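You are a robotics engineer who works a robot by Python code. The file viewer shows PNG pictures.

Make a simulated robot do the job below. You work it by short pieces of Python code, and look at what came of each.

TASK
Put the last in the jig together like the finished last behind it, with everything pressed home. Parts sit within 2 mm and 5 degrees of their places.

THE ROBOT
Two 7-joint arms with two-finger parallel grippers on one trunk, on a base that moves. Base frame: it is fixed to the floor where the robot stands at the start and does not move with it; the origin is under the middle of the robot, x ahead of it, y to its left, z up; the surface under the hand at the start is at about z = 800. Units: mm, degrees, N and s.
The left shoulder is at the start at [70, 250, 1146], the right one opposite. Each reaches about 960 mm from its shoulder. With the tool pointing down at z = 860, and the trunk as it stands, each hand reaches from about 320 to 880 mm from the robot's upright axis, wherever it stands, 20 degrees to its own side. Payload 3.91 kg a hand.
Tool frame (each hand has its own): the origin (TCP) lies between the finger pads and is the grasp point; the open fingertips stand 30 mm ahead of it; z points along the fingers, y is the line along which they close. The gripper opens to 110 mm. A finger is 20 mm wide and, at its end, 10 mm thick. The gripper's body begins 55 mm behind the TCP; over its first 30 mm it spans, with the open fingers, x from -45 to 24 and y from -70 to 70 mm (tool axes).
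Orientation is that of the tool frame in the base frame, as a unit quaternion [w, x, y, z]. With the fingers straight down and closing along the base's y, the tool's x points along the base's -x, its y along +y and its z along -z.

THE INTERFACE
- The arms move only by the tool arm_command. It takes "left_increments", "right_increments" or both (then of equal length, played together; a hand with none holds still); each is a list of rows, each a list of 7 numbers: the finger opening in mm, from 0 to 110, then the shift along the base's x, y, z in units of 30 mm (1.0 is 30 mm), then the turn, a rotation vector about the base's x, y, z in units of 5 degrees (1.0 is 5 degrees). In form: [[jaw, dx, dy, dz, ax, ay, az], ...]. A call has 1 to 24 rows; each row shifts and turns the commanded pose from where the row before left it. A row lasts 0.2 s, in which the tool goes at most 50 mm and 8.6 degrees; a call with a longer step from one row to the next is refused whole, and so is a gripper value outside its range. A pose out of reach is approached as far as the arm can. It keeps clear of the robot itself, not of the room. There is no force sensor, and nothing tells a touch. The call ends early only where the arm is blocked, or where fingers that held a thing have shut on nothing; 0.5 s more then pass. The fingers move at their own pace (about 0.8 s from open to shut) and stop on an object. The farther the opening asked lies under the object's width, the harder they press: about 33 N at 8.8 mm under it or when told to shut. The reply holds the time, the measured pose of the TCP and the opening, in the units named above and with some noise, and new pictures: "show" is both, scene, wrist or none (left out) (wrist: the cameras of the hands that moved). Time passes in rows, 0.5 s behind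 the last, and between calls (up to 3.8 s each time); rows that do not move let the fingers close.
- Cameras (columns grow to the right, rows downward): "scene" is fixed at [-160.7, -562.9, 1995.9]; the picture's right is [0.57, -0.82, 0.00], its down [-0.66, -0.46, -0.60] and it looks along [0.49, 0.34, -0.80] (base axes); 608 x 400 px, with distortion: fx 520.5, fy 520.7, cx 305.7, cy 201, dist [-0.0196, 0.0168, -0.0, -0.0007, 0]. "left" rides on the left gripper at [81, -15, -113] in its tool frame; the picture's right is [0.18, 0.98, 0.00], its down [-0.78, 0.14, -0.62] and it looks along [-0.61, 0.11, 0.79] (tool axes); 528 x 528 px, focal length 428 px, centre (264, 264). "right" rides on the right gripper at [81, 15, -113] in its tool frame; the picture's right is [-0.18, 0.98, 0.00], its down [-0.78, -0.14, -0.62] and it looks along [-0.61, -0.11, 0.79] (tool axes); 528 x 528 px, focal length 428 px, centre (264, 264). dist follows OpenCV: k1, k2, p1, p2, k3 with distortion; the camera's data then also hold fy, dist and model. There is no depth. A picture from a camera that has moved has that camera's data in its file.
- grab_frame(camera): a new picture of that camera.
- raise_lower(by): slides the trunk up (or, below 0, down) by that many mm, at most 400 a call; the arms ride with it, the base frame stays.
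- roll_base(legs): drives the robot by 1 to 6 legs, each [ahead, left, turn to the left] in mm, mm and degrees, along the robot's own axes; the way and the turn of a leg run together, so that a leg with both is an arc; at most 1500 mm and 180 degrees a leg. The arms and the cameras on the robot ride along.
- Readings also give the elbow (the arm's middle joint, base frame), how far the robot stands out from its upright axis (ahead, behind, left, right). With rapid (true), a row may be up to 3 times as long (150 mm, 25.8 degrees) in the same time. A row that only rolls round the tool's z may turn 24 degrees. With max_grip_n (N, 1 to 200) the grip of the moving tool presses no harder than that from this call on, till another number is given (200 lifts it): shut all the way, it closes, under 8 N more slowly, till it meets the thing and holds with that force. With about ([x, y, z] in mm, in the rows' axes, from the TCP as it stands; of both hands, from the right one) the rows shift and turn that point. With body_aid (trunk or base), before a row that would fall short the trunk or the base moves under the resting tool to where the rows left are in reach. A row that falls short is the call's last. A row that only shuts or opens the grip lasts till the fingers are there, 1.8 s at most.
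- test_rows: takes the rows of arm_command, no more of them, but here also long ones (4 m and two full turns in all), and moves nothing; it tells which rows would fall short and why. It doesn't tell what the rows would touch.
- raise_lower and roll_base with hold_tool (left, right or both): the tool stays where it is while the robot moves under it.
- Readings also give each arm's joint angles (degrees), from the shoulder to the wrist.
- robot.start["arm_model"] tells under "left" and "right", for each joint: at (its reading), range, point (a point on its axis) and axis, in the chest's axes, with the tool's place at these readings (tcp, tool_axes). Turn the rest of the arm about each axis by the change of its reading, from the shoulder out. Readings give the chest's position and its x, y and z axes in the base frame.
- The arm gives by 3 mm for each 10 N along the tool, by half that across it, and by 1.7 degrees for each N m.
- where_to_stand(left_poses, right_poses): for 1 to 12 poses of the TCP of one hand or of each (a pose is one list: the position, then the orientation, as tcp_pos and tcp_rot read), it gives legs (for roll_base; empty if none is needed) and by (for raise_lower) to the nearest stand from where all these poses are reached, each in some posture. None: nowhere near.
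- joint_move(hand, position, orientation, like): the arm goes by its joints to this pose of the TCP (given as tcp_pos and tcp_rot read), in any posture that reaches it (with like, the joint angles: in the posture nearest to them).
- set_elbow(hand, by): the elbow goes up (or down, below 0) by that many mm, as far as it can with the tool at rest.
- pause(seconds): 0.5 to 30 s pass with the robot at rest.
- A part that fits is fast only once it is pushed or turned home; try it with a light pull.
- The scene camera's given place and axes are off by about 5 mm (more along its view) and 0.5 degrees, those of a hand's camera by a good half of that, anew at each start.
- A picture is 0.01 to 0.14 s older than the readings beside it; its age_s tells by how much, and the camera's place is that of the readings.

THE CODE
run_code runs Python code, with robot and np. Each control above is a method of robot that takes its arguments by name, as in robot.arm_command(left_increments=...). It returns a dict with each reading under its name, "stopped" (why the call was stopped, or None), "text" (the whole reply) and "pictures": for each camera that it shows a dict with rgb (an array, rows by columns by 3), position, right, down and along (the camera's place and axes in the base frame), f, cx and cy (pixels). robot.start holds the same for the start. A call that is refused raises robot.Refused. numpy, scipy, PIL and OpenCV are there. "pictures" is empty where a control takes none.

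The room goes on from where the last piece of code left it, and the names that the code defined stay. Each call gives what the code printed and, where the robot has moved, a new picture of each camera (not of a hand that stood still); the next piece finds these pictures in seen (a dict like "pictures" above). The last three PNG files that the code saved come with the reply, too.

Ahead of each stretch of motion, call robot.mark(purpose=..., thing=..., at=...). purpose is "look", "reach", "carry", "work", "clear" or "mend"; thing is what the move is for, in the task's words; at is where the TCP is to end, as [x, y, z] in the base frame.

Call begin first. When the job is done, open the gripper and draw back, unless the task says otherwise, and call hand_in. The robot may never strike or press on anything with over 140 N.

Request:
begin()

```text
The code runs in /workdir/runs/start0.
t: 0.0
left_tcp_pos: [578.0, 22.8, 1115.8]
left_tcp_rot: [-0.001, 0.0, 1.0, 0.001]
left_finger_gap: 109.9
left_joint angles: [95.0, 17.7, -72.6, 89.7, -85.2, 108.9, -106.4]
left_elbow: [454.8, 354.8, 1186.0]
right_tcp_pos: [494.9, -348.0, 1123.8]
right_tcp_rot: [-0.001, 0.0, 1.0, 0.0]
right_finger_gap: 110.1
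right_joint angles: [90.0, 62.7, -62.4, 112.4, -79.0, 115.2, -127.9]
right_elbow: [269.2, -595.2, 1156.4]
trunk travel left (down, up): [-581.0, 359.0]
robot x, y, heading: [-1.5, -1.0, -0.2]
stands out: [626.0, 290.0, 429.0, 681.0]
chest position: [6.0, 0.0, 1145.3]
chest axes: [[1.0, 0.0, -0.004], [0.0, 1.0, 0.0012], [0.004, -0.0012, 1.0]]
at 0 s; pictures: scene, right, left
```

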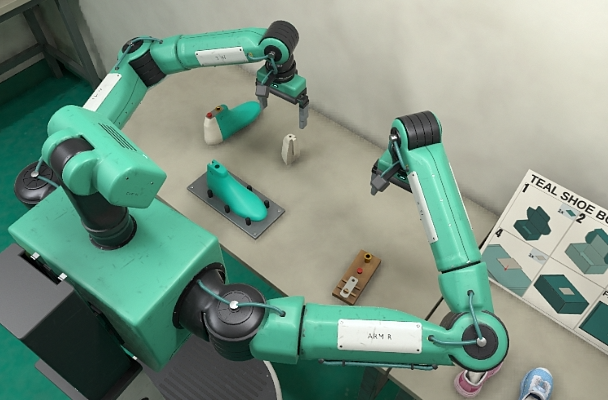

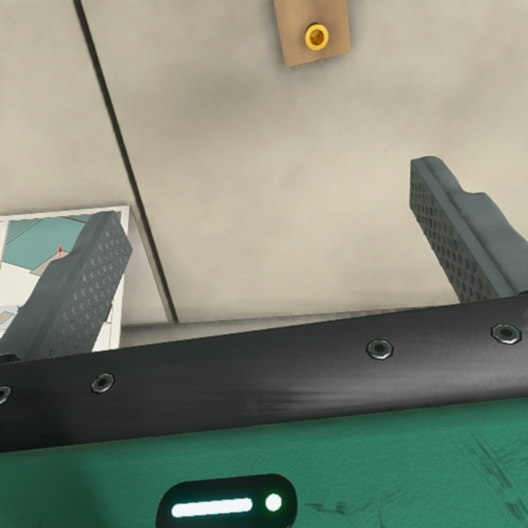

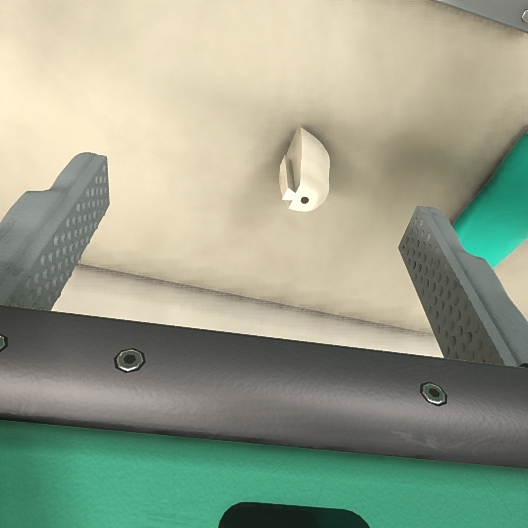

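```python
from PIL import Image
import cv2, json
print(robot.start.keys())
P=robot.start['pictures']
for k,v in P.items():
    print(k,{a:b for a,b in v.items() if a!='rgb'})
def crop(img,box,s,name):
    im=Image.fromarray(img).crop(box)
    im=im.resize((im.width*s,im.height*s),Image.BICUBIC); im.save(name)
ims=[robot.grab_frame(camera='scene') for i in range(8)]
print(ims[0].keys())
sc=np.mean([i['pictures']['scene']['rgb'] for i in ims],0).astype(np.uint8)
crop(sc,(180,85,320,175),8,'a.png')
crop(sc,(175,145,300,250),8,'b.png')
crop(sc,(320,240,400,315),12,'c.png')
print(robot.start['arm_model'])
```

```text
dict_keys(['stopped', 'text', 't', 'left_tcp_pos', 'left_tcp_rot', 'left_finger_gap', 'left_joint angles', 'left_elbow', 'right_tcp_pos', 'right_tcp_rot', 'right_finger_gap', 'right_joint angles', 'right_elbow', 'trunk travel left (down, up)', 'robot x, y, heading', 'stands out', 'chest position', 'chest axes', 'pictures', 'arm_model'])
scene {'position': array([-160.7, -562.9, 1995.9]), 'right': array([ 0.5701, -0.8216,  0.    ]), 'down': array([-0.6557, -0.455 , -0.6025]), 'along': array([ 0.495 ,  0.3435, -0.7981]), 'f': 520.5, 'cx': 305.7, 'cy': 201.0, 'fy': 520.7, 'dist': array([-0.0196,  0.0168, -0.    , -0.0007,  0.    ]), 'model': 'radial', 'age_s': 0.038}
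right {'position': array([ 414.2, -333. , 1236.4]), 'right': array([1.787e-01, 9.839e-01, 1.000e-04]), 'down': array([ 0.7764, -0.1411,  0.6142]), 'along': array([ 0.6044, -0.1097, -0.7891]), 'f': 428.3, 'cx': 264.0, 'cy': 264.0, 'age_s': 0.03}
left {'position': array([ 495.2,    6.8, 1227.3]), 'right': array([-1.820e-01,  9.833e-01,  5.000e-04]), 'down': array([0.7757, 0.1433, 0.6146]), 'along': array([ 0.6042,  0.1123, -0.7889]), 'f': 428.3, 'cx': 264.0, 'cy': 264.0, 'age_s': 0.027}
dict_keys(['stopped', 'text', 'taken', 'pictures'])
{'left': {'at': [95.05, 17.69, -72.57, 89.74, -85.16, 108.88, -106.38], 'range': [[-66.0, 170.0], [-23.0, 147.0], [-147.0, 147.0], [2.0, 144.0], [-164.0, 164.0], [-115.0, 115.0], [-172.0, 172.0]], 'point': [[65.5, 175.8, 0.4], [65.5, 251.4, 0.3], [179.3, 287.9, 10.7], [450.2, 354.8, 41.7], [500.5, 253.6, 82.0], [567.3, 25.3, 164.2], [567.7, 25.3, 109.2]], 'axis': [[0.0, -1.0, 0.0012], [-0.0919, 0.0012, 0.9958], [-0.9487, -0.3039, -0.0872], [0.1783, -0.2866, -0.9413], [-0.2654, 0.9072, -0.3265], [0.9592, 0.2827, 0.006], [-0.0066, 0.0012, 1.0]], 'slides': [False, False, False, False, False, False, False], 'tcp': [568.6, 25.1, -25.8], 'tool_axes': [[-1.0, -0.0008, -0.0066], [-0.0008, 1.0, -0.0012], [0.0066, -0.0012, -1.0]]}, 'right': {'at': [89.96, 62.69, -62.44, 112.36, -78.97, 115.21, -127.89], 'range': [[-66.0, 170.0], [-23.0, 147.0], [-147.0, 147.0], [2.0, 144.0], [-164.0, 164.0], [-115.0, 115.0], [-172.0, 172.0]], 'point': [[65.5, -173.0, 0.8], [65.5, -248.6, 0.9], [120.5, -355.2, 1.2], [264.7, -595.8, 11.2], [344.6, -524.5, 65.6], [483.6, -344.7, 173.5], [484.0, -344.8, 118.5]], 'axis': [[0.0, -1.0, 0.0012], [0.0032, -0.0012, -1.0], [0.4589, -0.8885, 0.0026], [-0.4139, -0.2112, 0.8855], [0.5525, 0.7147, 0.4288], [-0.7893, 0.614, -0.0065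], [0.007, -0.0015, -1.0]], 'slides': [False, False, False, False, False, False, False], 'tcp': [485.0, -345.0, -16.5], 'tool_axes': [[-1.0, -0.0001, -0.007], [-0.0001, 1.0, -0.0015], [0.007, -0.0015, -1.0]]}}
at 0 s; pictures: a.png, b.png, c.png
```

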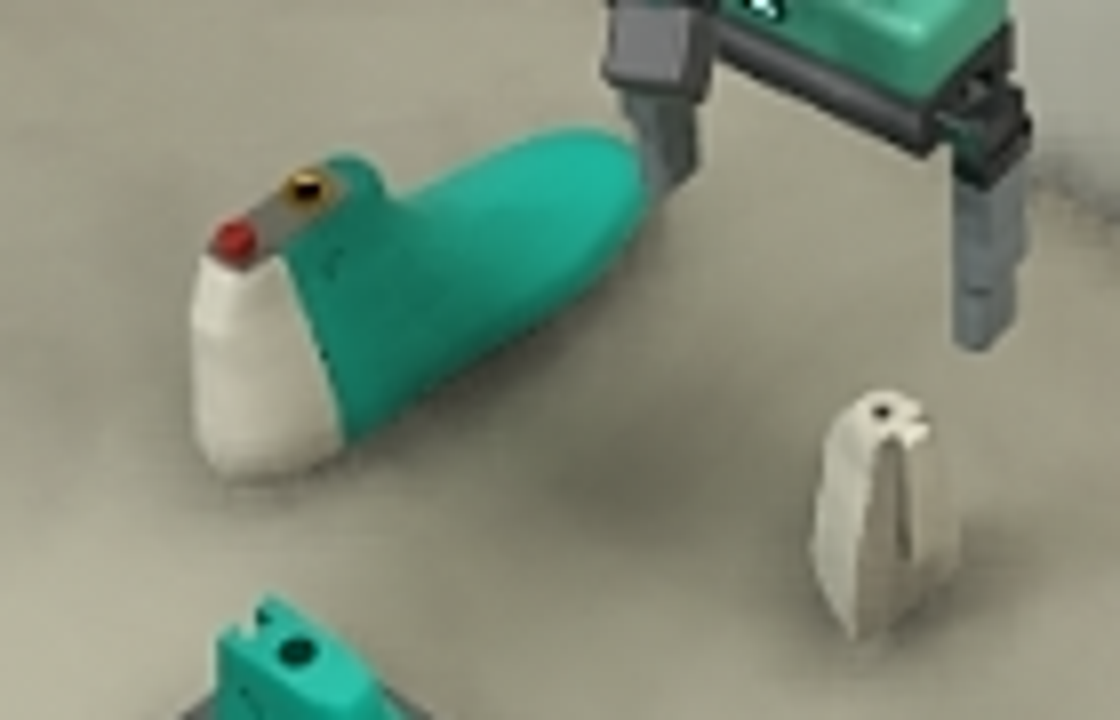

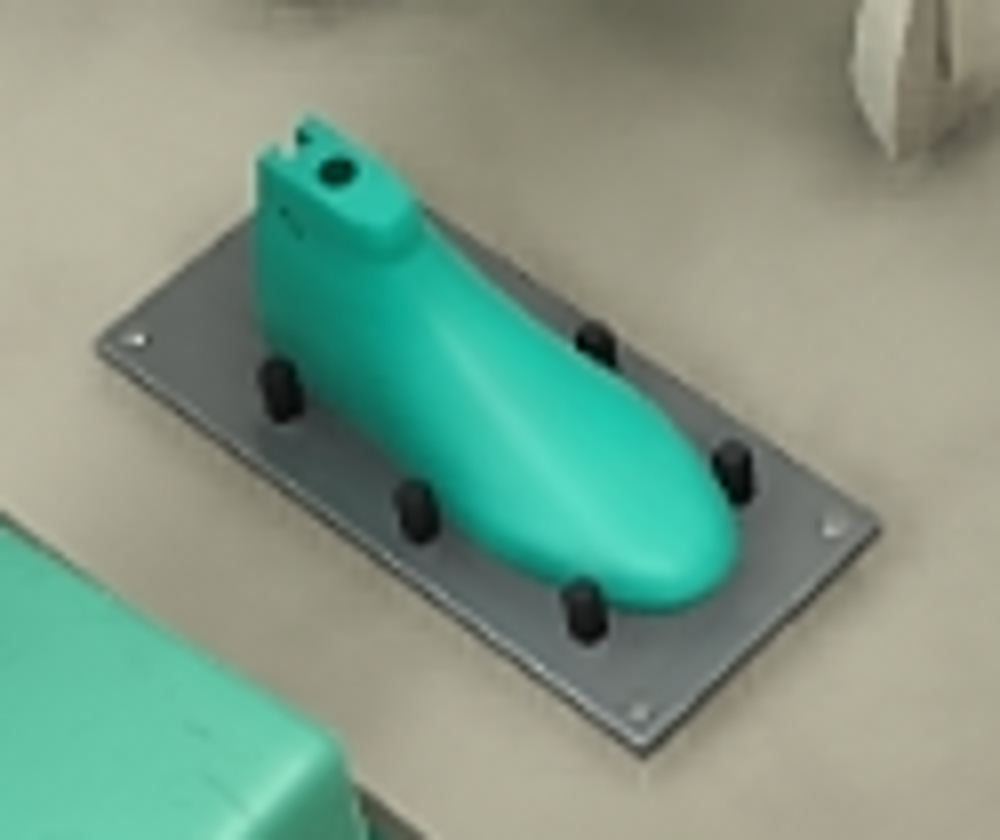

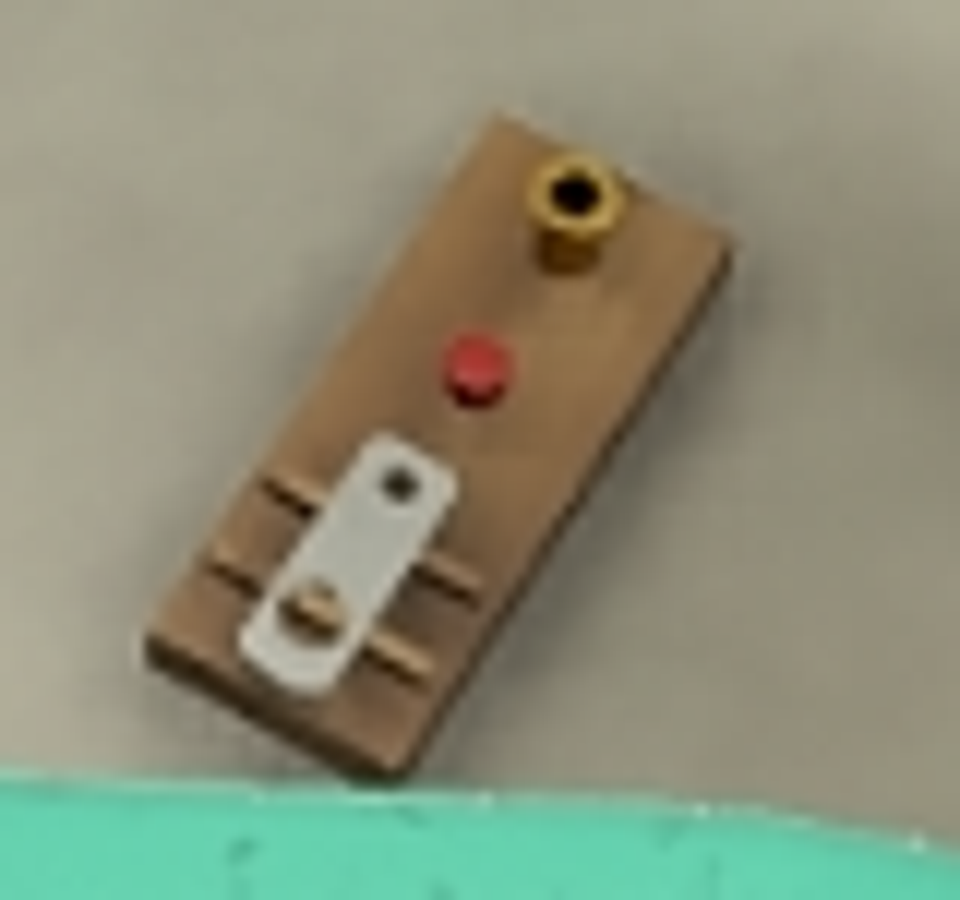

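```python
from scipy.spatial.transform import Rotation as Rot
np.set_printoptions(precision=2,suppress=True,linewidth=150)
def ray(c,u,v):
    x=(u-c['cx'])/c['f']; y=(v-c['cy'])/c.get('fy',c['f'])
    if 'dist' in c:
        K=np.array([[c['f'],0,c['cx']],[0,c['fy'],c['cy']],[0,0,1]])
        x,y=cv2.undistortPoints(np.array([[[u,v]]],float),K,np.array(c['dist']))[0,0]
    d=c['along']+x*c['right']+y*c['down']; return np.array(c['position'],float),d/np.linalg.norm(d)
def onz(c,u,v,z):
    p,d=ray(c,u,v); return p+d*(z-p[2])/d[2]
def tri(obs):
    A=np.zeros((3,3));b=np.zeros(3);rs=[]
    for c,u,v in obs:
        p,d=ray(c,u,v);M=np.eye(3)-np.outer(d,d);A+=M;b+=M@p;rs.append((p,M))
    X=np.linalg.solve(A,b); return X,[round(float(np.linalg.norm(M@(X-p))),2) for p,M in rs]
def proj(c,X):
    X=np.atleast_2d(X)-c['position']
    x=X@c['right']/(X@c['along']);y=X@c['down']/(X@c['along'])
    if 'dist' in c:
        k1,k2,p1,p2,k3=c['dist'];r2=x*x+y*y;s=1+k1*r2+k2*r2*r2
        x,y=x*s+2*p1*x*y+p2*(r2+2*x*x),y*s+p1*(r2+2*y*y)+2*p2*x*y
    return np.c_[c['cx']+c['f']*x,c['cy']+c.get('fy',c['f'])*y]
def avg(cam,n=6):
    fr=[robot.grab_frame(camera=cam)['pictures'][cam] for i in range(n)]
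    c=dict(fr[0]); c['rgb']=np.mean([f['rgb'] for f in fr],0).round().astype(np.uint8)
    for k in ['position','right','down','along']: c[k]=np.mean([f[k] for f in fr],0)
    return c
S0=avg('scene');L0=avg('left');R0=avg('right')
print([robot.grab_frame(camera='left')['pictures']['left']['position'] for i in range(4)])
crop(L0['rgb'],(260,110,350,225),9,'a.png')
crop(R0['rgb'],(260,0,370,80),9,'b.png')
def sp(box,s,x,y): return (box[0]+x/s-0.5,box[1]+y/s-0.5)
A=(180,85);B=(175,145);C=(320,240)
print('heel hole',tri([(S0,*sp(A,8,881,411)),(L0,304.5,200.5)]))
print('thimble',tri([(S0,*sp(C,12,575,193)),(R0,317,37)]))
for n,p in [('jig',(97,345)),('jig',(645,745)),('jig',(880,520))]: print(n,onz(S0,*sp(B,8,*p),806))
for z in [890,900,910,920]:
    print(z,'hole',onz(S0,*sp(B,8,337,171),z),'corners',onz(S0,*sp(B,8,260,157),z),onz(S0,*sp(B,8,310,115),z),'fin red',onz(S0,*sp(A,8,235,238),z),'fin th',onz(S0,*sp(A,8,307,187),z))
for p in [(497,113),(735,240),(400,770),(143,635)]: print('board',onz(S0,*sp(C,12,*p),815))
for p in [(477,365),(398,483),(313,608)]: print('parts',onz(S0,*sp(C,12,*p),830))
```

```text
[array([ 495.2,    6.8, 1227.3]), array([ 495.2,    6.8, 1227.3]), array([ 495.2,    6.8, 1227.3]), array([ 495.2,    6.8, 1227.3])]
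heel hole (array([659.81,  67.02, 929.27]), [4.87, 4.87])
thimble (array([ 484.62, -304.19,  870.71]), [0.34, 0.34])
jig [419.14 263.07 806.  ]
jig [396.36  -8.89 806.  ]
jig [518.36 -18.66 806.  ]
890 hole [484.15 188.8  890.  ] corners [473.66 215.33 890.  ] [498.68 213.84 890.  ] fin red [629.08 344.34 890.  ] fin th [666.21 340.19 890.  ]
900 hole [478.31 182.   900.  ] corners [467.93 208.3  900.  ] [492.71 206.82 900.  ] fin red [621.94 336.13 900.  ] fin th [658.73 332.02 900.  ]
910 hole [472.48 175.21 910.  ] corners [462.19 201.26 910.  ] [486.75 199.8  910.  ] fin red [614.8  327.93 910.  ] fin th [651.26 323.86 910.  ]
920 hole [466.65 168.41 920.  ] corners [456.45 194.22 920.  ] [480.79 192.77 920.  ] fin red [607.66 319.73 920.  ] fin th [643.78 315.69 920.  ]
board [ 524.32 -266.29  815.  ]
board [ 526.08 -325.92  815.  ]
board [ 376.66 -332.14  815.  ]
board [ 372.3  -271.68  815.  ]
parts [ 459.32 -299.1   830.  ]
parts [ 425.67 -300.13  830.  ]
parts [ 390.8  -300.97  830.  ]
at 0 s; pictures: a.png, b.png
```

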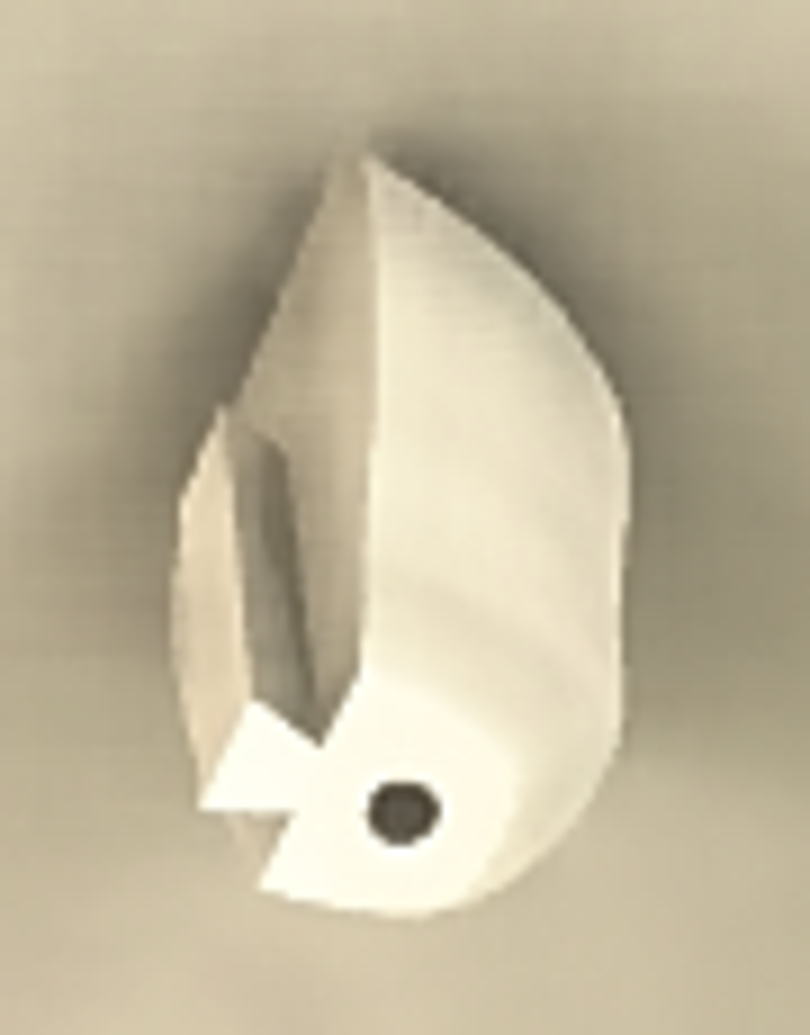

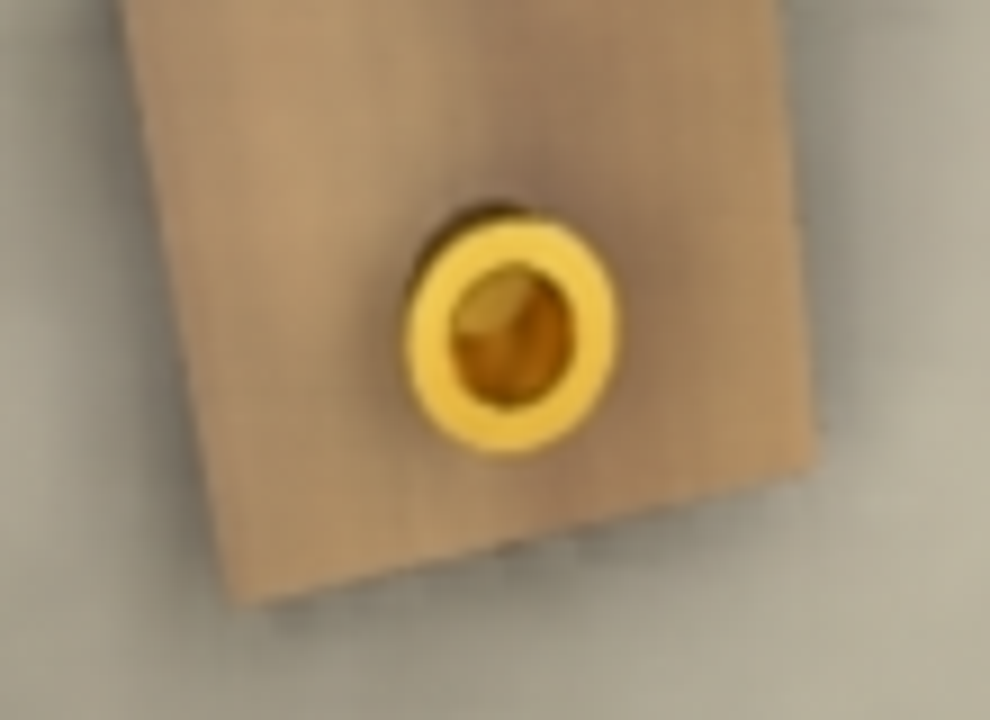

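```python
H=(260,110)
hp0={'hole':(403,813),'tA':(253,700),'tB':(199,808),'nA':(322,747),'nB':(295,813),'cA':(364,670),'cB':(259,889)}
for z in [910,920,930]:
    q={k:onz(L0,*sp(H,9,*v),z) for k,v in hp0.items()}
    d=q['cB']-q['cA'];e=q['tB']-q['tA'];f=(q['tA']+q['tB'])/2-q['hole']
    print(z,q,np.degrees(np.arctan2(d[1],d[0])),np.linalg.norm(d),np.degrees(np.arctan2(e[1],e[0])),np.linalg.norm(e),np.degrees(np.arctan2(f[1],f[0])),np.linalg.norm(f))
print(onz(L0,*sp(H,9,368,155),800),onz(L0,*sp(H,9,368,155),820))
print('bottom corner',tri([(S0,*sp(A,8,855,640)),(L0,*sp(H,9,368,155))]))
print('board',tri([(S0,*sp(C,12,497,113)),(R0,*sp((260,0),9,822,468))]),tri([(S0,*sp(C,12,735,240)),(R0,*sp((260,0),9,232,608))]))
def q2R(q): return Rot.from_quat([q[1],q[2],q[3],q[0]])
def R2q(R): x,y,z,w=R.as_quat(); return [float(w),float(x),float(y),float(z)]
RD=Rot.from_quat([0,1,0,0])
def down(yaw,tilt=0): return Rot.from_euler('z',yaw,degrees=True)*Rot.from_euler('y',tilt,degrees=True)*RD
cmd={h:{'p':np.array(robot.start[h+'_tcp_pos'],float),'R':RD,'j':110.} for h in ['left','right']}
def mkrows(h,wps,n=None,v=40,w=7.5,ease=True):
    # wps: list of (p,R,jaw); one eased, flowing path through them
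    pts=[(cmd[h]['p'],cmd[h]['R'],cmd[h]['j'])]
    for p,R,j in wps:
        pts.append((pts[-1][0] if p is None else np.array(p,float),pts[-1][1] if R is None else R,pts[-1][2] if j is None else j))
    L=[max(np.linalg.norm(b[0]-a[0])/v,np.degrees((b[1]*a[1].inv()).magnitude())/w,1e-3) for a,b in zip(pts,pts[1:])]
    T=np.r_[0,np.cumsum(L)]
    if n is None: n=int(np.ceil(T[-1]+(1 if ease and T[-1]>1 else 0)))
    wt=np.ones(n)
    if ease and n>2: wt[0]=wt[-1]=0.5
    s=np.cumsum(wt)/wt.sum()*T[-1]
    rows=[];p0,R0_=pts[0][0],pts[0][1]
    for t in s:
        i=min(np.searchsorted(T,t-1e-9,side='left')-1,len(L)-1);i=max(i,0);a=min((t-T[i])/L[i],1)
        p=pts[i][0]*(1-a)+pts[i+1][0]*a
        R=Rot.from_rotvec((pts[i+1][1]*pts[i][1].inv()).as_rotvec()*a)*pts[i][1]
        j=pts[i][2]*(1-a)+pts[i+1][2]*a
        rows.append([float(j)]+list(map(float,(p-p0)/30))+list(map(float,np.degrees((R*R0_.inv()).as_rotvec())/5)))
        p0,R0_=p,R
    return rows,pts[-1]
log=[]
def report(r,hs):
    for h in hs:
        p=np.array(r[h+'_tcp_pos']);R=q2R(r[h+'_tcp_rot'])
        print(h,'t',r['t'],'pos',p,'err',p-cmd[h]['p'],'roterr',np.degrees((R*cmd[h]['R'].inv()).as_rotvec()),'gap',r[h+'_finger_gap'],'J',r[h+'_joint angles'],'stop',r['stopped'])
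def go(left=None,right=None,n=None,v=40,w=7.5,ease=True,**kw):
    W={h:x for h,x in [('left',left),('right',right)] if x is not None}
    if n is None: n=max(len(mkrows(h,x,None,v,w,ease)[0]) for h,x in W.items())
    a={};e={}
    for h,x in W.items(): a[h+'_increments'],e[h]=mkrows(h,x,n,v,w,ease)
    r=robot.arm_command(**a,**kw)
    for h in W: cmd[h]={'p':e[h][0],'R':e[h][1],'j':e[h][2]}
    log.append((r,{h:dict(cmd[h]) for h in cmd}))
    report(r,W); return r
rows,_=mkrows('left',[([655,60,1010],down(75),70)])
print(robot.test_rows(left_increments=rows)['text'])
rows,_=mkrows('left',[([655,60,1010],down(75),70),([655,60,920],None,None),([655,60,1020],None,None),([470,200,1020],down(85),None),([470,200,920],None,None)],n=24)
print(robot.test_rows(left_increments=rows)['text'])
```

```text
910 {'hole': array([664.8 ,  72.82, 910.  ]), 'tA': array([655.87,  56.51, 910.  ]), 'tB': array([667.75,  53.97, 910.  ]), 'nA': array([659.43,  63.82, 910.  ]), 'nB': array([666.64,  62.9 , 910.  ]), 'cA': array([651.07,  65.8 , 910.  ]), 'cB': array([675.23,  61.36, 910.  ])} -10.406762161191933 24.57104227130275 -12.081667742600107 12.143718041169326 -99.65622260448599 17.836530932976192
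920 {'hole': array([659.46,  70.74, 920.  ]), 'tA': array([650.81,  54.94, 920.  ]), 'tB': array([662.31,  52.48, 920.  ]), 'nA': array([654.26,  62.02, 920.  ]), 'nB': array([661.23,  61.13, 920.  ]), 'cA': array([646.15,  63.94, 920.  ]), 'cB': array([669.56,  59.64, 920.  ])} -10.406762161191892 23.796663378415854 -12.08166774260008 11.760997649074463 -99.65622260448627 17.274396330613257
930 {'hole': array([654.11,  68.66, 930.  ]), 'tA': array([645.75,  53.38, 930.  ]), 'tB': array([656.87,  51.  , 930.  ]), 'nA': array([649.08,  60.22, 930.  ]), 'nB': array([655.83,  59.36, 930.  ]), 'cA': array([641.24,  62.08, 930.  ]), 'cB': array([663.88,  57.92, 930.  ])} -10.406762161191866 23.022284485528953 -12.081667742600157 11.378277256979606 -99.65622260448659 16.712261728250322
[642.62  71.78 800.  ] [635.72  68.74 820.  ]
bottom corner (array([634.54,  63.73, 833.89]), [4.57, 4.57])
board (array([ 504.23, -275.82,  849.96]), [0.76, 0.76]) (array([ 507.73, -331.85,  846.19]), [0.39, 0.39])
every row is in reach
every row is in reach
at 0 s; pictures: scene
```

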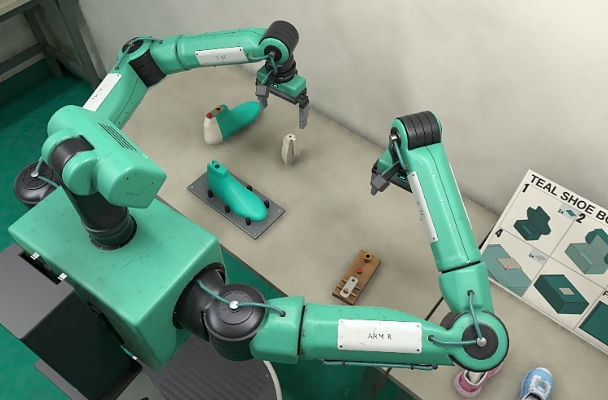

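```python
robot.mark(purpose='reach',thing='heel part of the last',at=[657,68,925])
r=go(left=[([650,62,1040],down(80),80)])
L1=avg('left');print({a:b for a,b in L1.items() if a!='rgb'})
Image.fromarray(L1['rgb']).resize((1056,1056),Image.BICUBIC).save('a.png')
```

```text
left t 3.0 pos [ 649.1   61.2 1039. ] err [-0.9 -0.8 -1. ] roterr [-0.06  0.25 -0.14] gap 80.1 J [97.1, 21.1, -88.0, 81.5, -84.0, 95.3, -39.3] stop None
{'position': array([ 648.5,  -21.6, 1151. ]), 'right': array([-1., -0.,  0.]), 'down': array([0.  , 0.79, 0.61]), 'along': array([-0.01,  0.61, -0.79]), 'f': 428.3, 'cx': 264.0, 'cy': 264.0, 'age_s': 0.054}
at 3 s; pictures: scene, left, a.png
```

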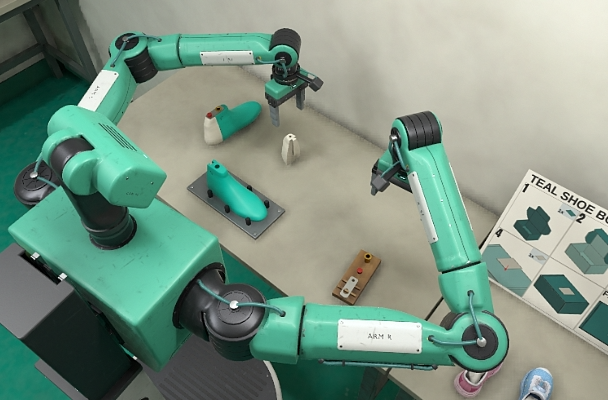

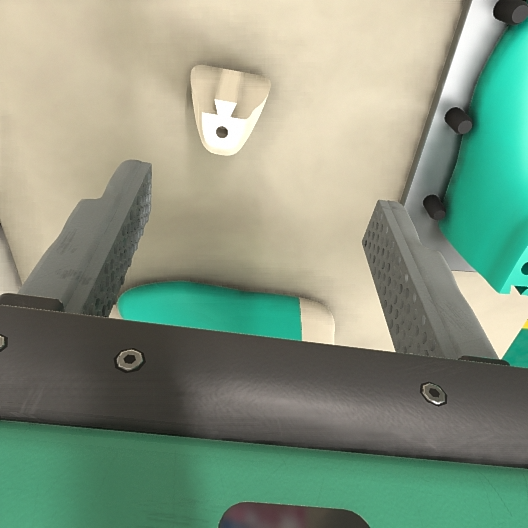

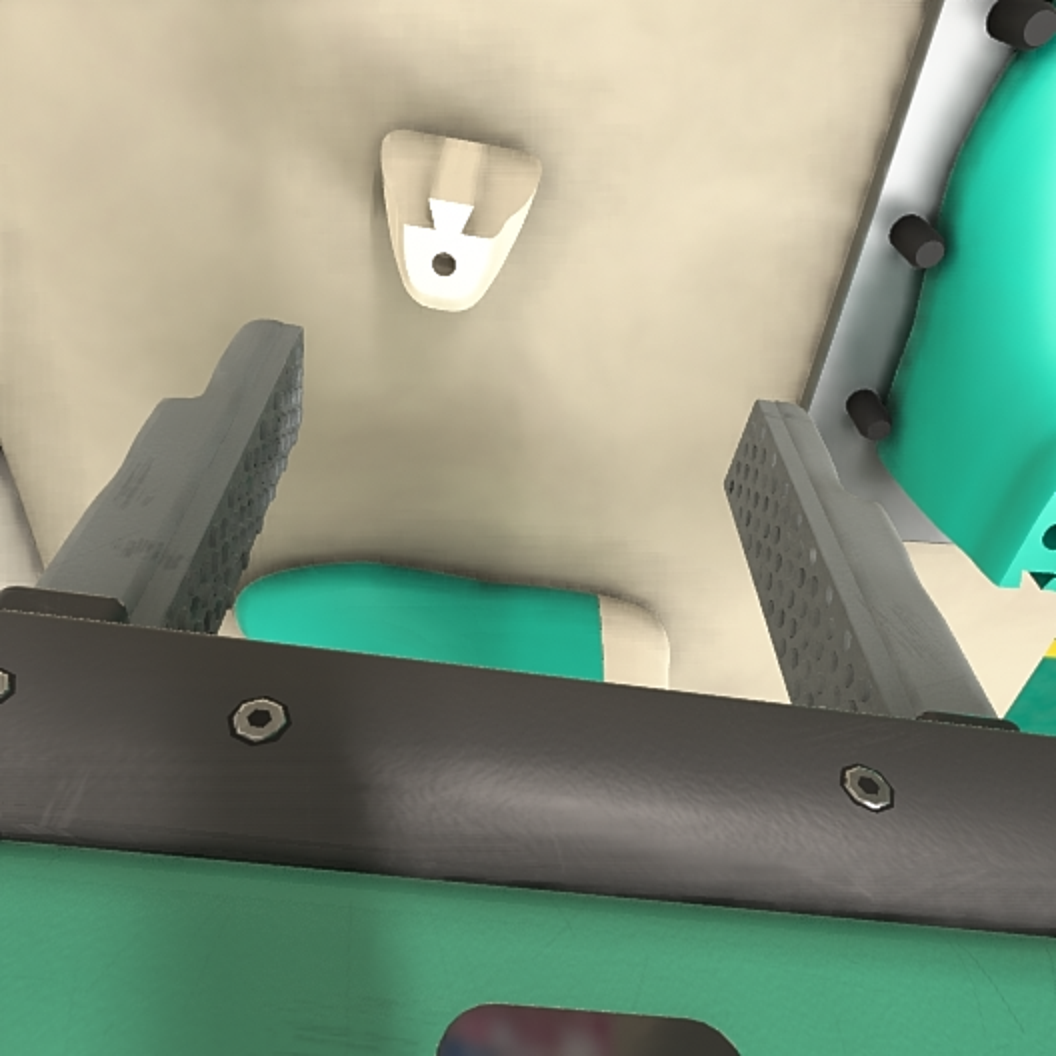

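```python
def cropg(img,box,s,name,lo=0,hi=255,g=1):
    a=np.clip((img.astype(float)-lo)/(hi-lo),0,1)**g*255
    crop(a.astype(np.uint8),box,s,name)
cropg(L1['rgb'],(180,55,280,165),10,'a.png',100,255,1.5)
crop(L1['rgb'],(468,240,528,320),10,'b.png')
S1=avg('scene')
crop(S1['rgb'],(190,90,310,175),9,'c.png')
def mount(c,r,h):
    R=q2R(r[h+'_tcp_rot']);return R.inv().apply(c['position']-np.array(r[h+'_tcp_pos'])),R.inv().apply(np.array([c['right'],c['down'],c['along']]))
np.set_printoptions(precision=4)
print(mount(L0,robot.start,'left'),mount(L1,r,'left'),mount(R0,robot.start,'right'))
print(seen['left']['position'],L1['position'],r['text'])
R1=avg('right');print(R1['position'])
np.set_printoptions(precision=2)
```

```text
(array([  83.0229,  -15.7771, -111.366 ]), array([[ 0.182 ,  0.9833,  0.0018],
       [-0.7745,  0.1445, -0.6159],
       [-0.6058,  0.1107,  0.7879]])) (array([  81.8121,  -13.5269, -111.9107]), array([[ 0.1793,  0.9838,  0.0001],
       [-0.777 ,  0.1416, -0.6133],
       [-0.6034,  0.11  ,  0.7898]])) (array([  80.925 ,   15.    , -112.4384]), array([[-0.1787,  0.9839, -0.0005],
       [-0.7752, -0.1411, -0.6158],
       [-0.606 , -0.1097,  0.7879]]))
[ 648.5  -21.6 1151. ] [ 648.5  -21.6 1151. ] t: 3.0
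left_tcp_pos: [649.1, 61.2, 1039.0]
left_tcp_rot: [-0.002, -0.642, 0.767, 0.001]
left_finger_gap: 80.1
left_joint angles: [97.1, 21.1, -88.0, 81.5, -84.0, 95.3, -39.3]
left_elbow: [448.9, 374.4, 1193.8]
right_tcp_pos: [494.9, -348.3, 1123.6]
right_tcp_rot: [-0.001, 0.0, 1.0, 0.0]
right_finger_gap: 110.1
right_joint angles: [89.9, 62.8, -62.4, 112.3, -78.9, 115.2, -128.0]
right_elbow: [270.0, -600.2, 1156.1]
left joints allow a turn about the tool's z of: [130.0, -210.0]
trunk travel left (down, up): [-581.0, 359.0]
robot x, y, heading: [-1.5, -1.0, -0.2]
stands out: [709.0, 290.0, 446.0, 681.0]
chest position: [6.2, 0.1, 1145.2]
chest axes: [[1.0, 0.0, -0.0041], [0.0, 1.0, 0.0011], [0.0041, -0.0011, 1.0]]
[ 414.2 -333.4 1236.2]
at 3 s; pictures: a.png, b.png, c.png
```

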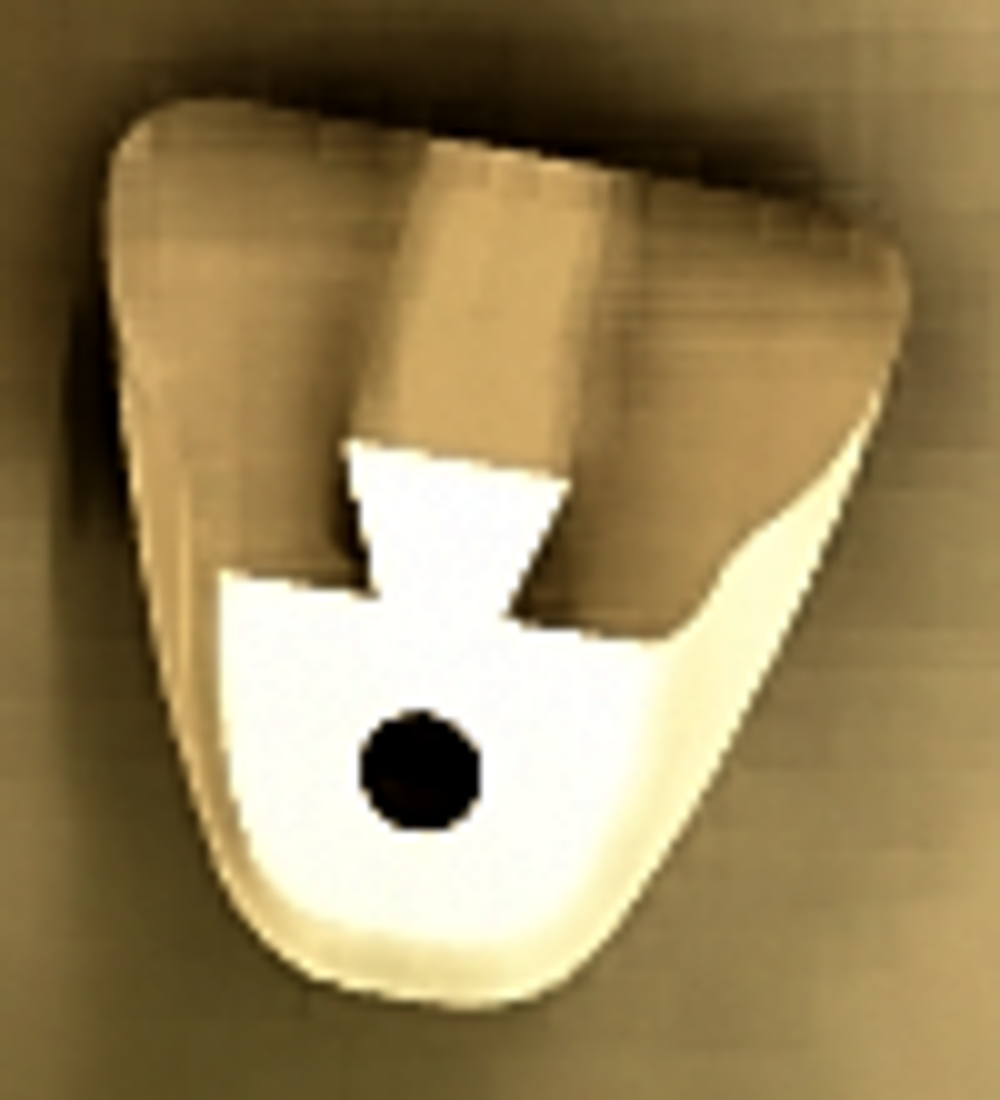

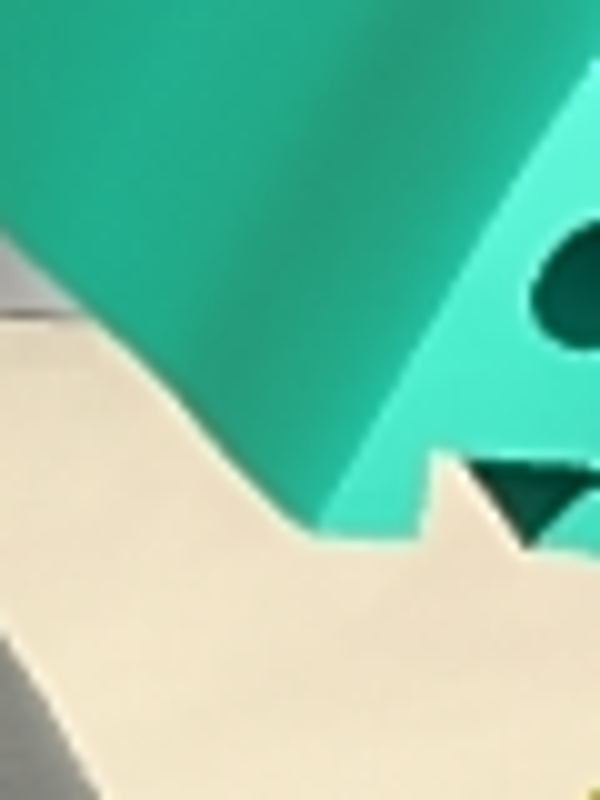

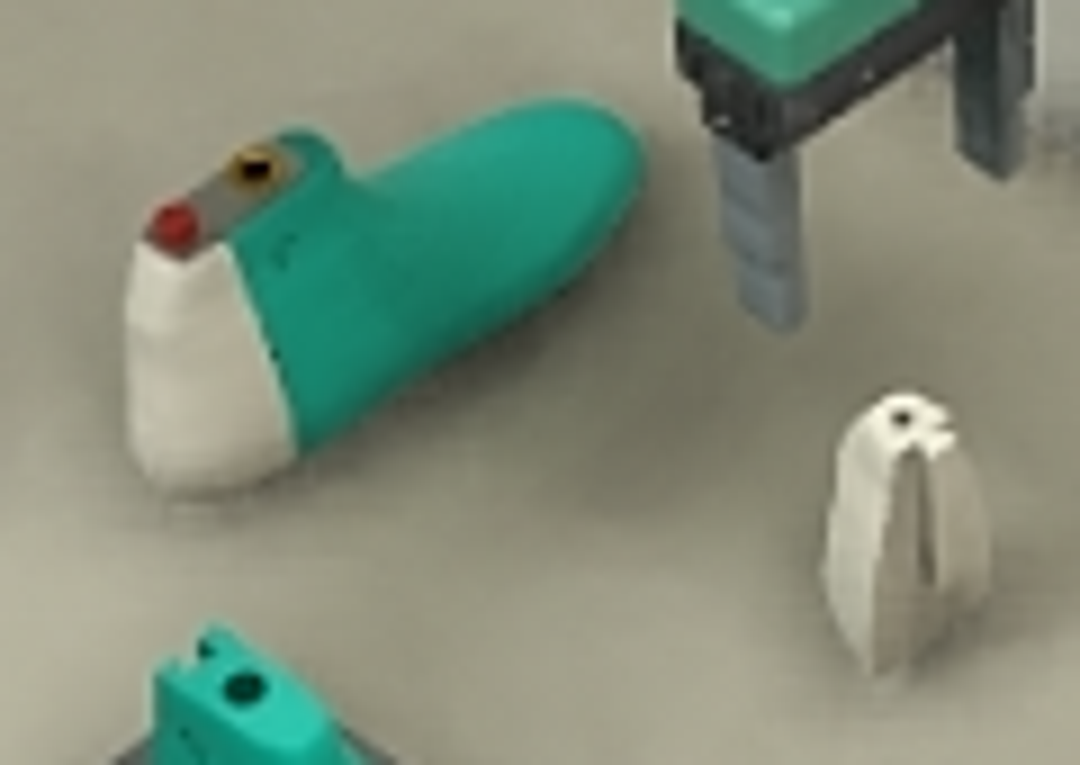

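```python
H1=(180,55)
hp1={'hole':(421,771),'tB':(345,439),'tA':(571,481),'nB':(377,598),'nA':(506,617),'cB':(221,571),'cA':(655,642)}
hq={}
for k in hp1:
    X,e=tri([(L0,*sp(H,9,*hp0[k])),(L1,*sp(H1,10,*hp1[k]))]);hq[k]=X;print(k,X,e)
zt=np.mean([v[2] for v in hq.values()])
q={k:onz(L1,*sp(H1,10,*v),zt) for k,v in hp1.items()};print(q)
for a,b in [('cA','cB'),('tA','tB'),('nA','nB')]:
    d=q[b]-q[a];print(a,np.degrees(np.arctan2(d[1],d[0])),np.linalg.norm(d))
def onplane(c,u,v,P0,nn):
    p,d=ray(c,u,v);return p+d*((P0-p)@nn)/(d@nn)
a=np.radians(-100);nn=np.array([np.cos(a),np.sin(a),0]);tt=np.array([-nn[1],nn[0],0]);P0=(q['nA']+q['nB'])/2
for p in [(655,642),(690,620),(735,555),(810,490),(870,410),(910,295),(890,240),(800,205),(200,97),(140,120),(107,190)]:
    X=onplane(L1,*sp(H1,10,*p),P0,nn);print(p,(X-P0)@tt,X[2])
for p in [(364,670),(370,580),(378,450),(380,260),(368,155)]:
    X=onplane(L0,*sp(H,9,*p),P0,nn);print('L0',p,(X-P0)@tt,X[2])
print('rail bottom',onplane(L0,*sp(H,9,222,405),q['tA'],tt),onplane(L0,*sp(H,9,285,455),q['nA'],tt))
for p in [(315,533),(420,540),(435,452),(527,547),(585,285)]: print(onz(L1,*sp((468,240),10,*p),zt+6))
```

```text
hole [673.24  75.7  893.67] [0.55, 0.55]
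tB [676.56  55.95 893.34] [0.52, 0.52]
tA [663.42  58.24 894.42] [0.75, 0.75]
nB [675.3   65.27 893.41] [0.59, 0.59]
nA [667.58  66.23 893.74] [0.54, 0.54]
cB [684.53  63.74 893.11] [0.55, 0.55]
cA [658.78  68.08 893.5 ] [0.82, 0.82]
{'hole': array([673.04,  75.17, 893.6 ]), 'tB': array([676.35,  55.36, 893.6 ]), 'tA': array([663.23,  57.74, 893.6 ]), 'nB': array([675.07,  64.61, 893.6 ]), 'nA': array([667.41,  65.73, 893.6 ]), 'cB': array([684.26,  63.03, 893.6 ]), 'cA': array([658.51,  67.22, 893.6 ])}
cA -9.242656464187357 26.083879867670735
tA -10.272080610801407 13.340066397015685
nA -8.317729376717553 7.742222158235043
(655, 642) -12.902903754693023 893.0350281549581
(690, 620) -14.918514570674326 888.0948093196057
(735, 555) -17.494998108475155 874.5693223588444
(810, 490) -22.323493686791718 858.7154520362124
(870, 410) -26.591392664976603 838.4032931063748
(910, 295) -29.9944828104824 807.1399968192841
(890, 240) -28.625062186834384 792.4839509839138
(800, 205) -21.36131137712422 787.0986457849037
(200, 97) 26.459292245443578 788.756291758191
(140, 120) 29.916933012200023 798.66985912392
(107, 190) 29.752940135549114 819.104892256197
L0 (364, 670) -15.116754713989785 899.2371351651941
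L0 (370, 580) -18.60807655407485 887.0402973901403
L0 (378, 450) -23.796470284466828 868.2389222983904
L0 (380, 260) -30.224857550825845 834.27400484654
L0 (368, 155) -31.625693484990947 807.3097692256526
rail bottom [663.34  58.41 826.95] [667.53  66.41 827.58]
[461.96 201.86 899.6 ]
[453.42 202.6  899.6 ]
[455.49 193.49 899.6 ]
[444.69 203.34 899.6 ]
[450.09 177.02 899.6 ]
at 3 s; pictures: none, as the robot has not moved
```

```python
NOM={'left':dict(position=np.array([81,-15,-113.]),right=np.array([0.1793,0.9838,0]),down=np.array([-0.7755,0.1413,-0.6153]),along=np.array([-0.6053,0.1103,0.7883]),f=428.3,cx=264.,cy=264.),
     'right':dict(position=np.array([81,15,-113.]),right=np.array([-0.1793,0.9838,0]),down=np.array([-0.7755,-0.1413,-0.6153]),along=np.array([-0.6053,-0.1103,0.7883]),f=428.3,cx=264.,cy=264.)}
from PIL import ImageDraw
def ov(img,box,s,pts=(),lines=(),lo=0,hi=255,g=1):
    a=(np.clip((img.astype(float)-lo)/(hi-lo),0,1)**g*255).astype(np.uint8)
    im=Image.fromarray(a).crop(box);im=im.resize((im.width*s,im.height*s),Image.BICUBIC);d=ImageDraw.Draw(im)
    f=lambda p:((p[0]+.5-box[0])*s,(p[1]+.5-box[1])*s)
    for p in pts:
        x,y=f(p);d.line([x-5,y,x+5,y],fill='red');d.line([x,y-5,x,y+5],fill='red')
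    for l in lines: d.line([f(p) for p in l],fill='magenta')
    return im
def hcat(ims,name):
    o=Image.new('RGB',(sum(i.width for i in ims),max(i.height for i in ims)));x=0
    for i in ims:o.paste(i,(x,0));x+=i.width
    o.save(name)
def fing(g): return [np.array([[10,s*g/2,-30],[10,s*g/2,30],[-10,s*g/2,30],[-10,s*g/2,-30]]) for s in (-1,1)]
for c,g,nm in [(L0,110,'a.png'),(L1,80,'b.png')]:
    ls=[proj(NOM['left'],f) for f in fing(g)]
    hcat([ov(c['rgb'],(40,140,170,320),5,lines=ls),ov(c['rgb'],(350,190,480,370),5,lines=ls)],nm)
```

```text
at 3 s; pictures: a.png, b.png
```

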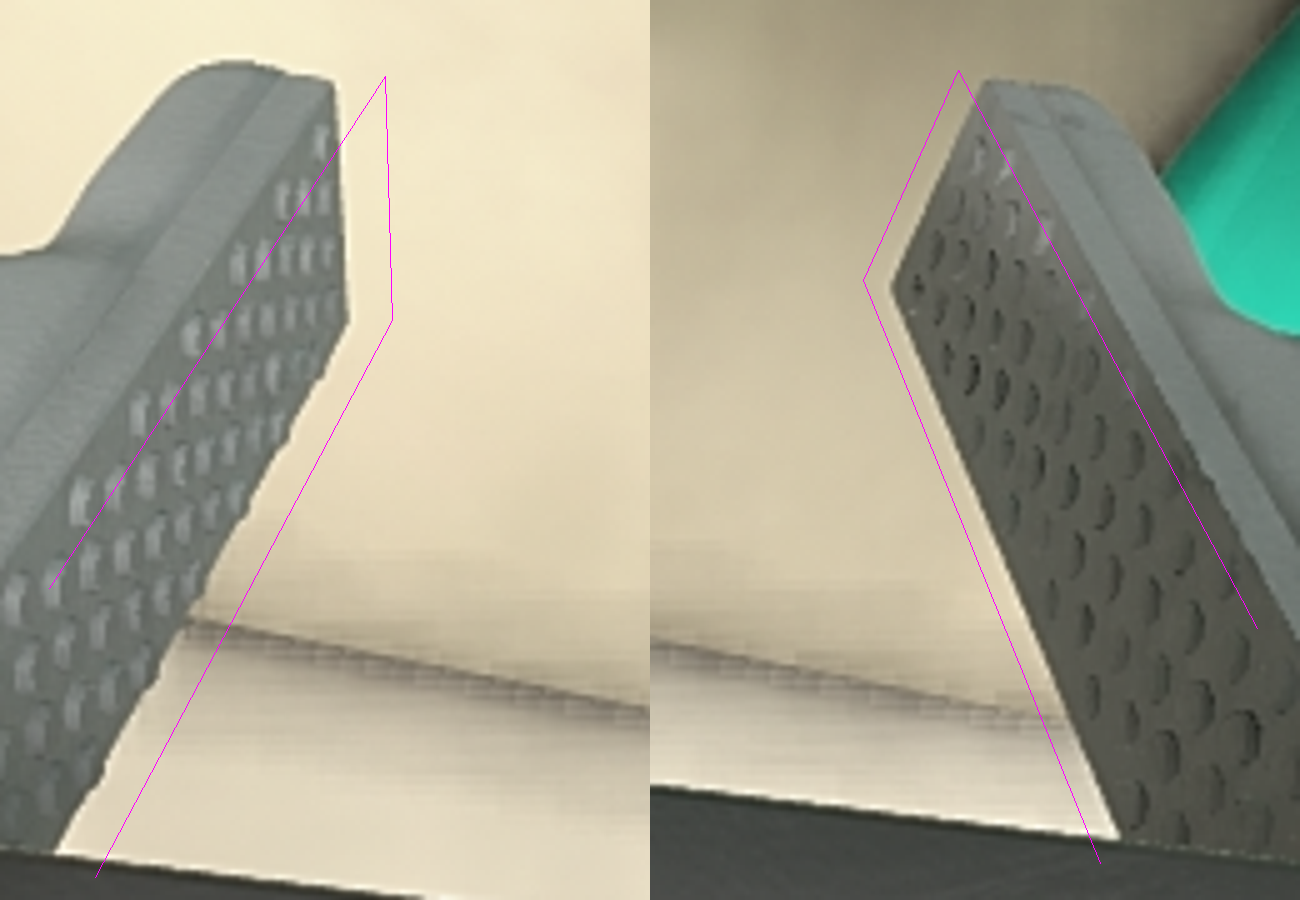

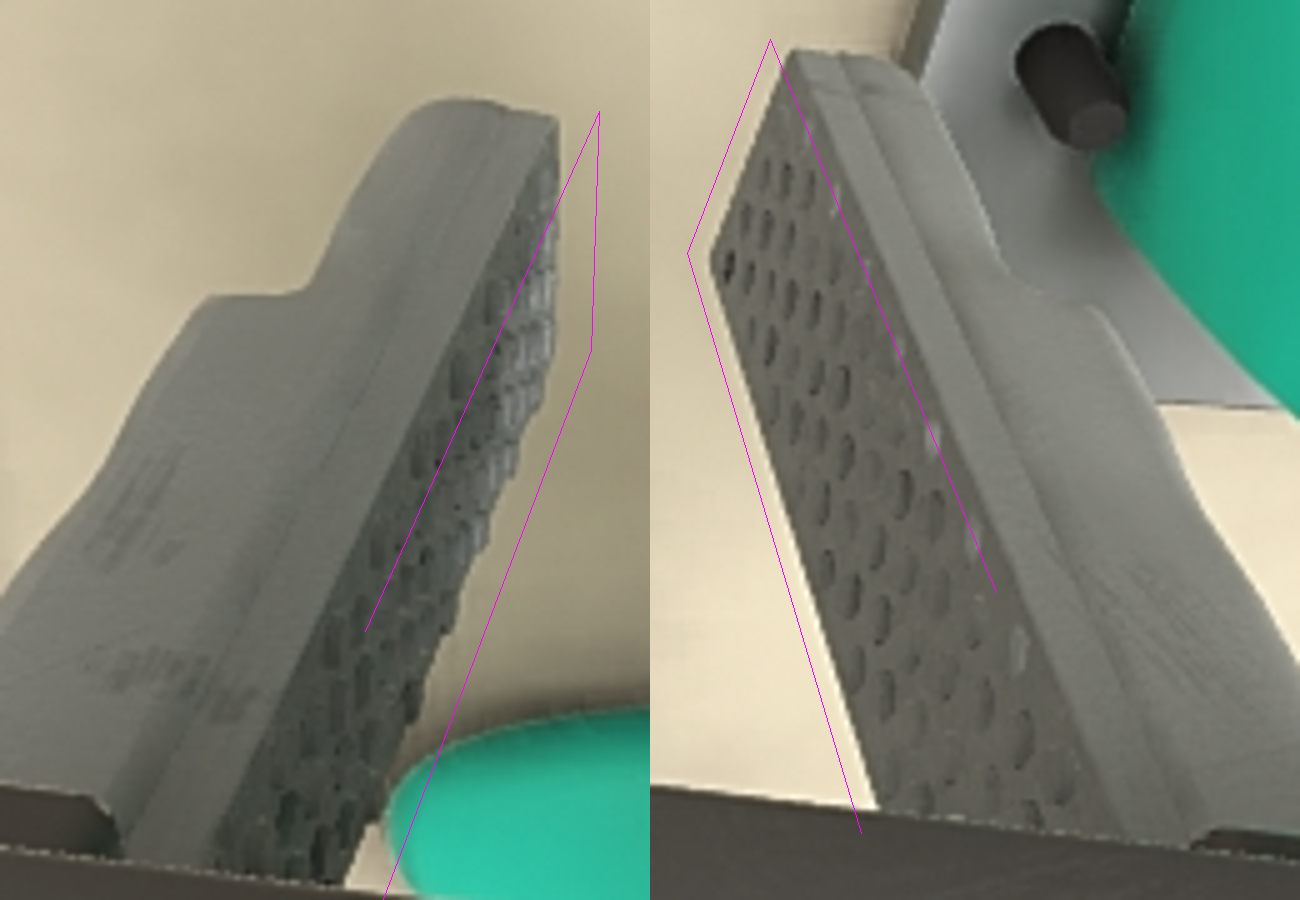

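```python
from scipy.optimize import least_squares
for h in NOM:
    M=np.array([NOM[h][k] for k in ['right','down','along']]).T
    U,_,Vt=np.linalg.svd(M);M=U@Vt;NOM[h]['M']=M;NOM[h]['position'][2]=-112.6
def toolpose(c,h):
    M=np.array([c[k] for k in ['right','down','along']]).T
    R=Rot.from_matrix(M@NOM[h]['M'].T);return c['position']-R.apply(NOM[h]['position']),R
def camT(h,m):
    M=NOM[h]['M']@Rot.from_rotvec(np.radians(m[3:6])).as_matrix()
    return dict(position=NOM[h]['position']+NOM[h]['M']@m[:3],right=M[:,0],down=M[:,1],along=M[:,2],f=428.3*(1+m[6]/100),cx=263.5,cy=263.5)
def camW(h,m,p,R):
    c=camT(h,m);o=dict(c);o['position']=p+R.apply(c['position'])
    for k in ['right','down','along']:o[k]=R.apply(c[k])
    return o
views={};obs=[];fobs={'left':[],'right':[]}
def addview(n,c,h,r):
    views[n]=dict(h=h,c=c,cam=toolpose(c,h),tcp=(np.array(r[h+'_tcp_pos']),q2R(r[h+'_tcp_rot'])),cmd=(cmd[h]['p'].copy(),cmd[h]['R']))
addview('L0',L0,'left',robot.start);addview('L1',L1,'left',r);addview('R0',R0,'right',robot.start)
views['L0']['cmd']=views['L0']['tcp']
for k in ['hole','tA','tB','nA','nB','cB']:
    obs.append(('L0','h_'+k,sp(H,9,*hp0[k])));obs.append(('L1','h_'+k,sp(H1,10,*hp1[k])))
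def fo(h,g,a,b,c,d):
    for (x,s),p in zip([(1,-1),(-1,-1),(1,1),(-1,1)],[a,b,c,d]):
        if p is not None: fobs[h].append((g,x,s,p))
fo('left',110,sp((40,140),5,334,82),sp((40,140),5,348,322),sp((350,190),5,986-650,79),sp((350,190),5,890-650,288))
fo('left',80.1,sp((40,140),5,559,118),sp((40,140),5,555,355),sp((350,190),5,792-650,49),sp((350,190),5,709-650,262))
def BA(h,src='cam',fs=0.3,ps=0.4,rs=0.05,extra=None,verbose=True):
    vs=[n for n in views if views[n]['h']==h]
    ob=[o for o in obs if o[0] in vs]
    names=sorted({o[1] for o in ob});names=[n for n in names if sum(o[1]==n for o in ob)>1];ob=[o for o in ob if o[1] in names]
    X0=[tri([(views[o[0]]['c'],*o[2]) for o in ob if o[1]==n])[0] for n in names]
    def unpack(x):
        m=x[:7];fp=x[7:10];dv=x[10:10+6*len(vs)].reshape(-1,6);X=dict(zip(names,x[10+6*len(vs):].reshape(-1,3)))
        cs={n:camW(h,m,views[n][src][0]+d[:3],Rot.from_rotvec(np.radians(d[3:]))*views[n][src][1]) for n,d in zip(vs,dv)}
        return m,fp,dv,X,cs
    def res(x):
        m,fp,dv,X,cs=unpack(x);ct=camT(h,m)
        e=[m/np.array([2,2,4,.25,.25,.25,fs]),fp/np.array([1,.5,.5]),(dv/np.array([ps]*3+[rs]*3)).ravel()]
        e+=[(proj(ct,[a*(10+fp[1]),s*(g/2+fp[0]),30+fp[2]])[0]-p)/0.5 for g,a,s,p in fobs[h]]
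        e+=[(proj(cs[o[0]],X[o[1]])[0]-o[2])/(o[3] if len(o)>3 else 0.5) for o in ob]
        if extra: e.append(np.array(extra(X)))
        return np.concatenate(e)
    s=least_squares(res,np.r_[np.zeros(10+6*len(vs)),np.ravel(X0)])
    m,fp,dv,X,cs=unpack(s.x)
    print(src,'chi2',round(2*s.cost,1),'dof',len(s.fun)-len(s.x),'mount',m,'finger',fp)
    if verbose:
        for n,d in zip(vs,dv):print('  ',n,d)
        for n in names:print('  ',n,X[n])
    return m,X,cs
mL,X,cs=BA('left');BA('left','tcp');BA('left',fs=3);
```

```text
cam chi2 8.4 dof 22 mount [ 0.95 -1.23  5.85  0.   -0.22  0.21  0.06] finger [ 0.58 -0.44 -0.12]
   L0 [-0.06 -0.18 -0.06 -0.01  0.01 -0.  ]
   L1 [ 0.06  0.18  0.06  0.01 -0.    0.  ]
   h_cB [682.49  63.06 897.24]
   h_hole [671.69  74.75 897.53]
   h_nA [666.2   65.64 897.51]
   h_nB [673.62  64.62 897.34]
   h_tA [662.14  57.88 898.05]
   h_tB [674.79  55.62 897.32]
tcp chi2 8.1 dof 22 mount [ 0.89 -1.23  5.81 -0.   -0.2   0.21  0.06] finger [ 0.59 -0.43 -0.12]
   L0 [-0.06 -0.16 -0.06 -0.01  0.   -0.  ]
   L1 [ 0.06  0.16  0.06  0.01 -0.    0.  ]
   h_cB [683.9   63.84 899.18]
   h_hole [673.15  75.51 899.47]
   h_nA [667.69  66.45 899.37]
   h_nB [675.08  65.42 899.23]
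   h_tA [663.65  58.73 899.84]
   h_tB [676.24  56.45 899.17]
cam chi2 7.0 dof 22 mount [ 0.81 -1.31  3.05 -0.02 -0.16  0.2   1.99] finger [ 0.53 -0.42 -0.09]
   L0 [-0.05 -0.13 -0.04 -0.01  0.   -0.  ]
   L1 [ 0.05  0.13  0.04  0.   -0.    0.  ]
   h_cB [681.8   62.86 899.65]
   h_hole [671.15  74.36 900.01]
   h_nA [665.77  65.4  899.91]
   h_nB [673.07  64.4  899.74]
   h_tA [661.8   57.76 900.36]
   h_tB [674.26  55.54 899.65]
at 3 s; pictures: none, as the robot has not moved
```

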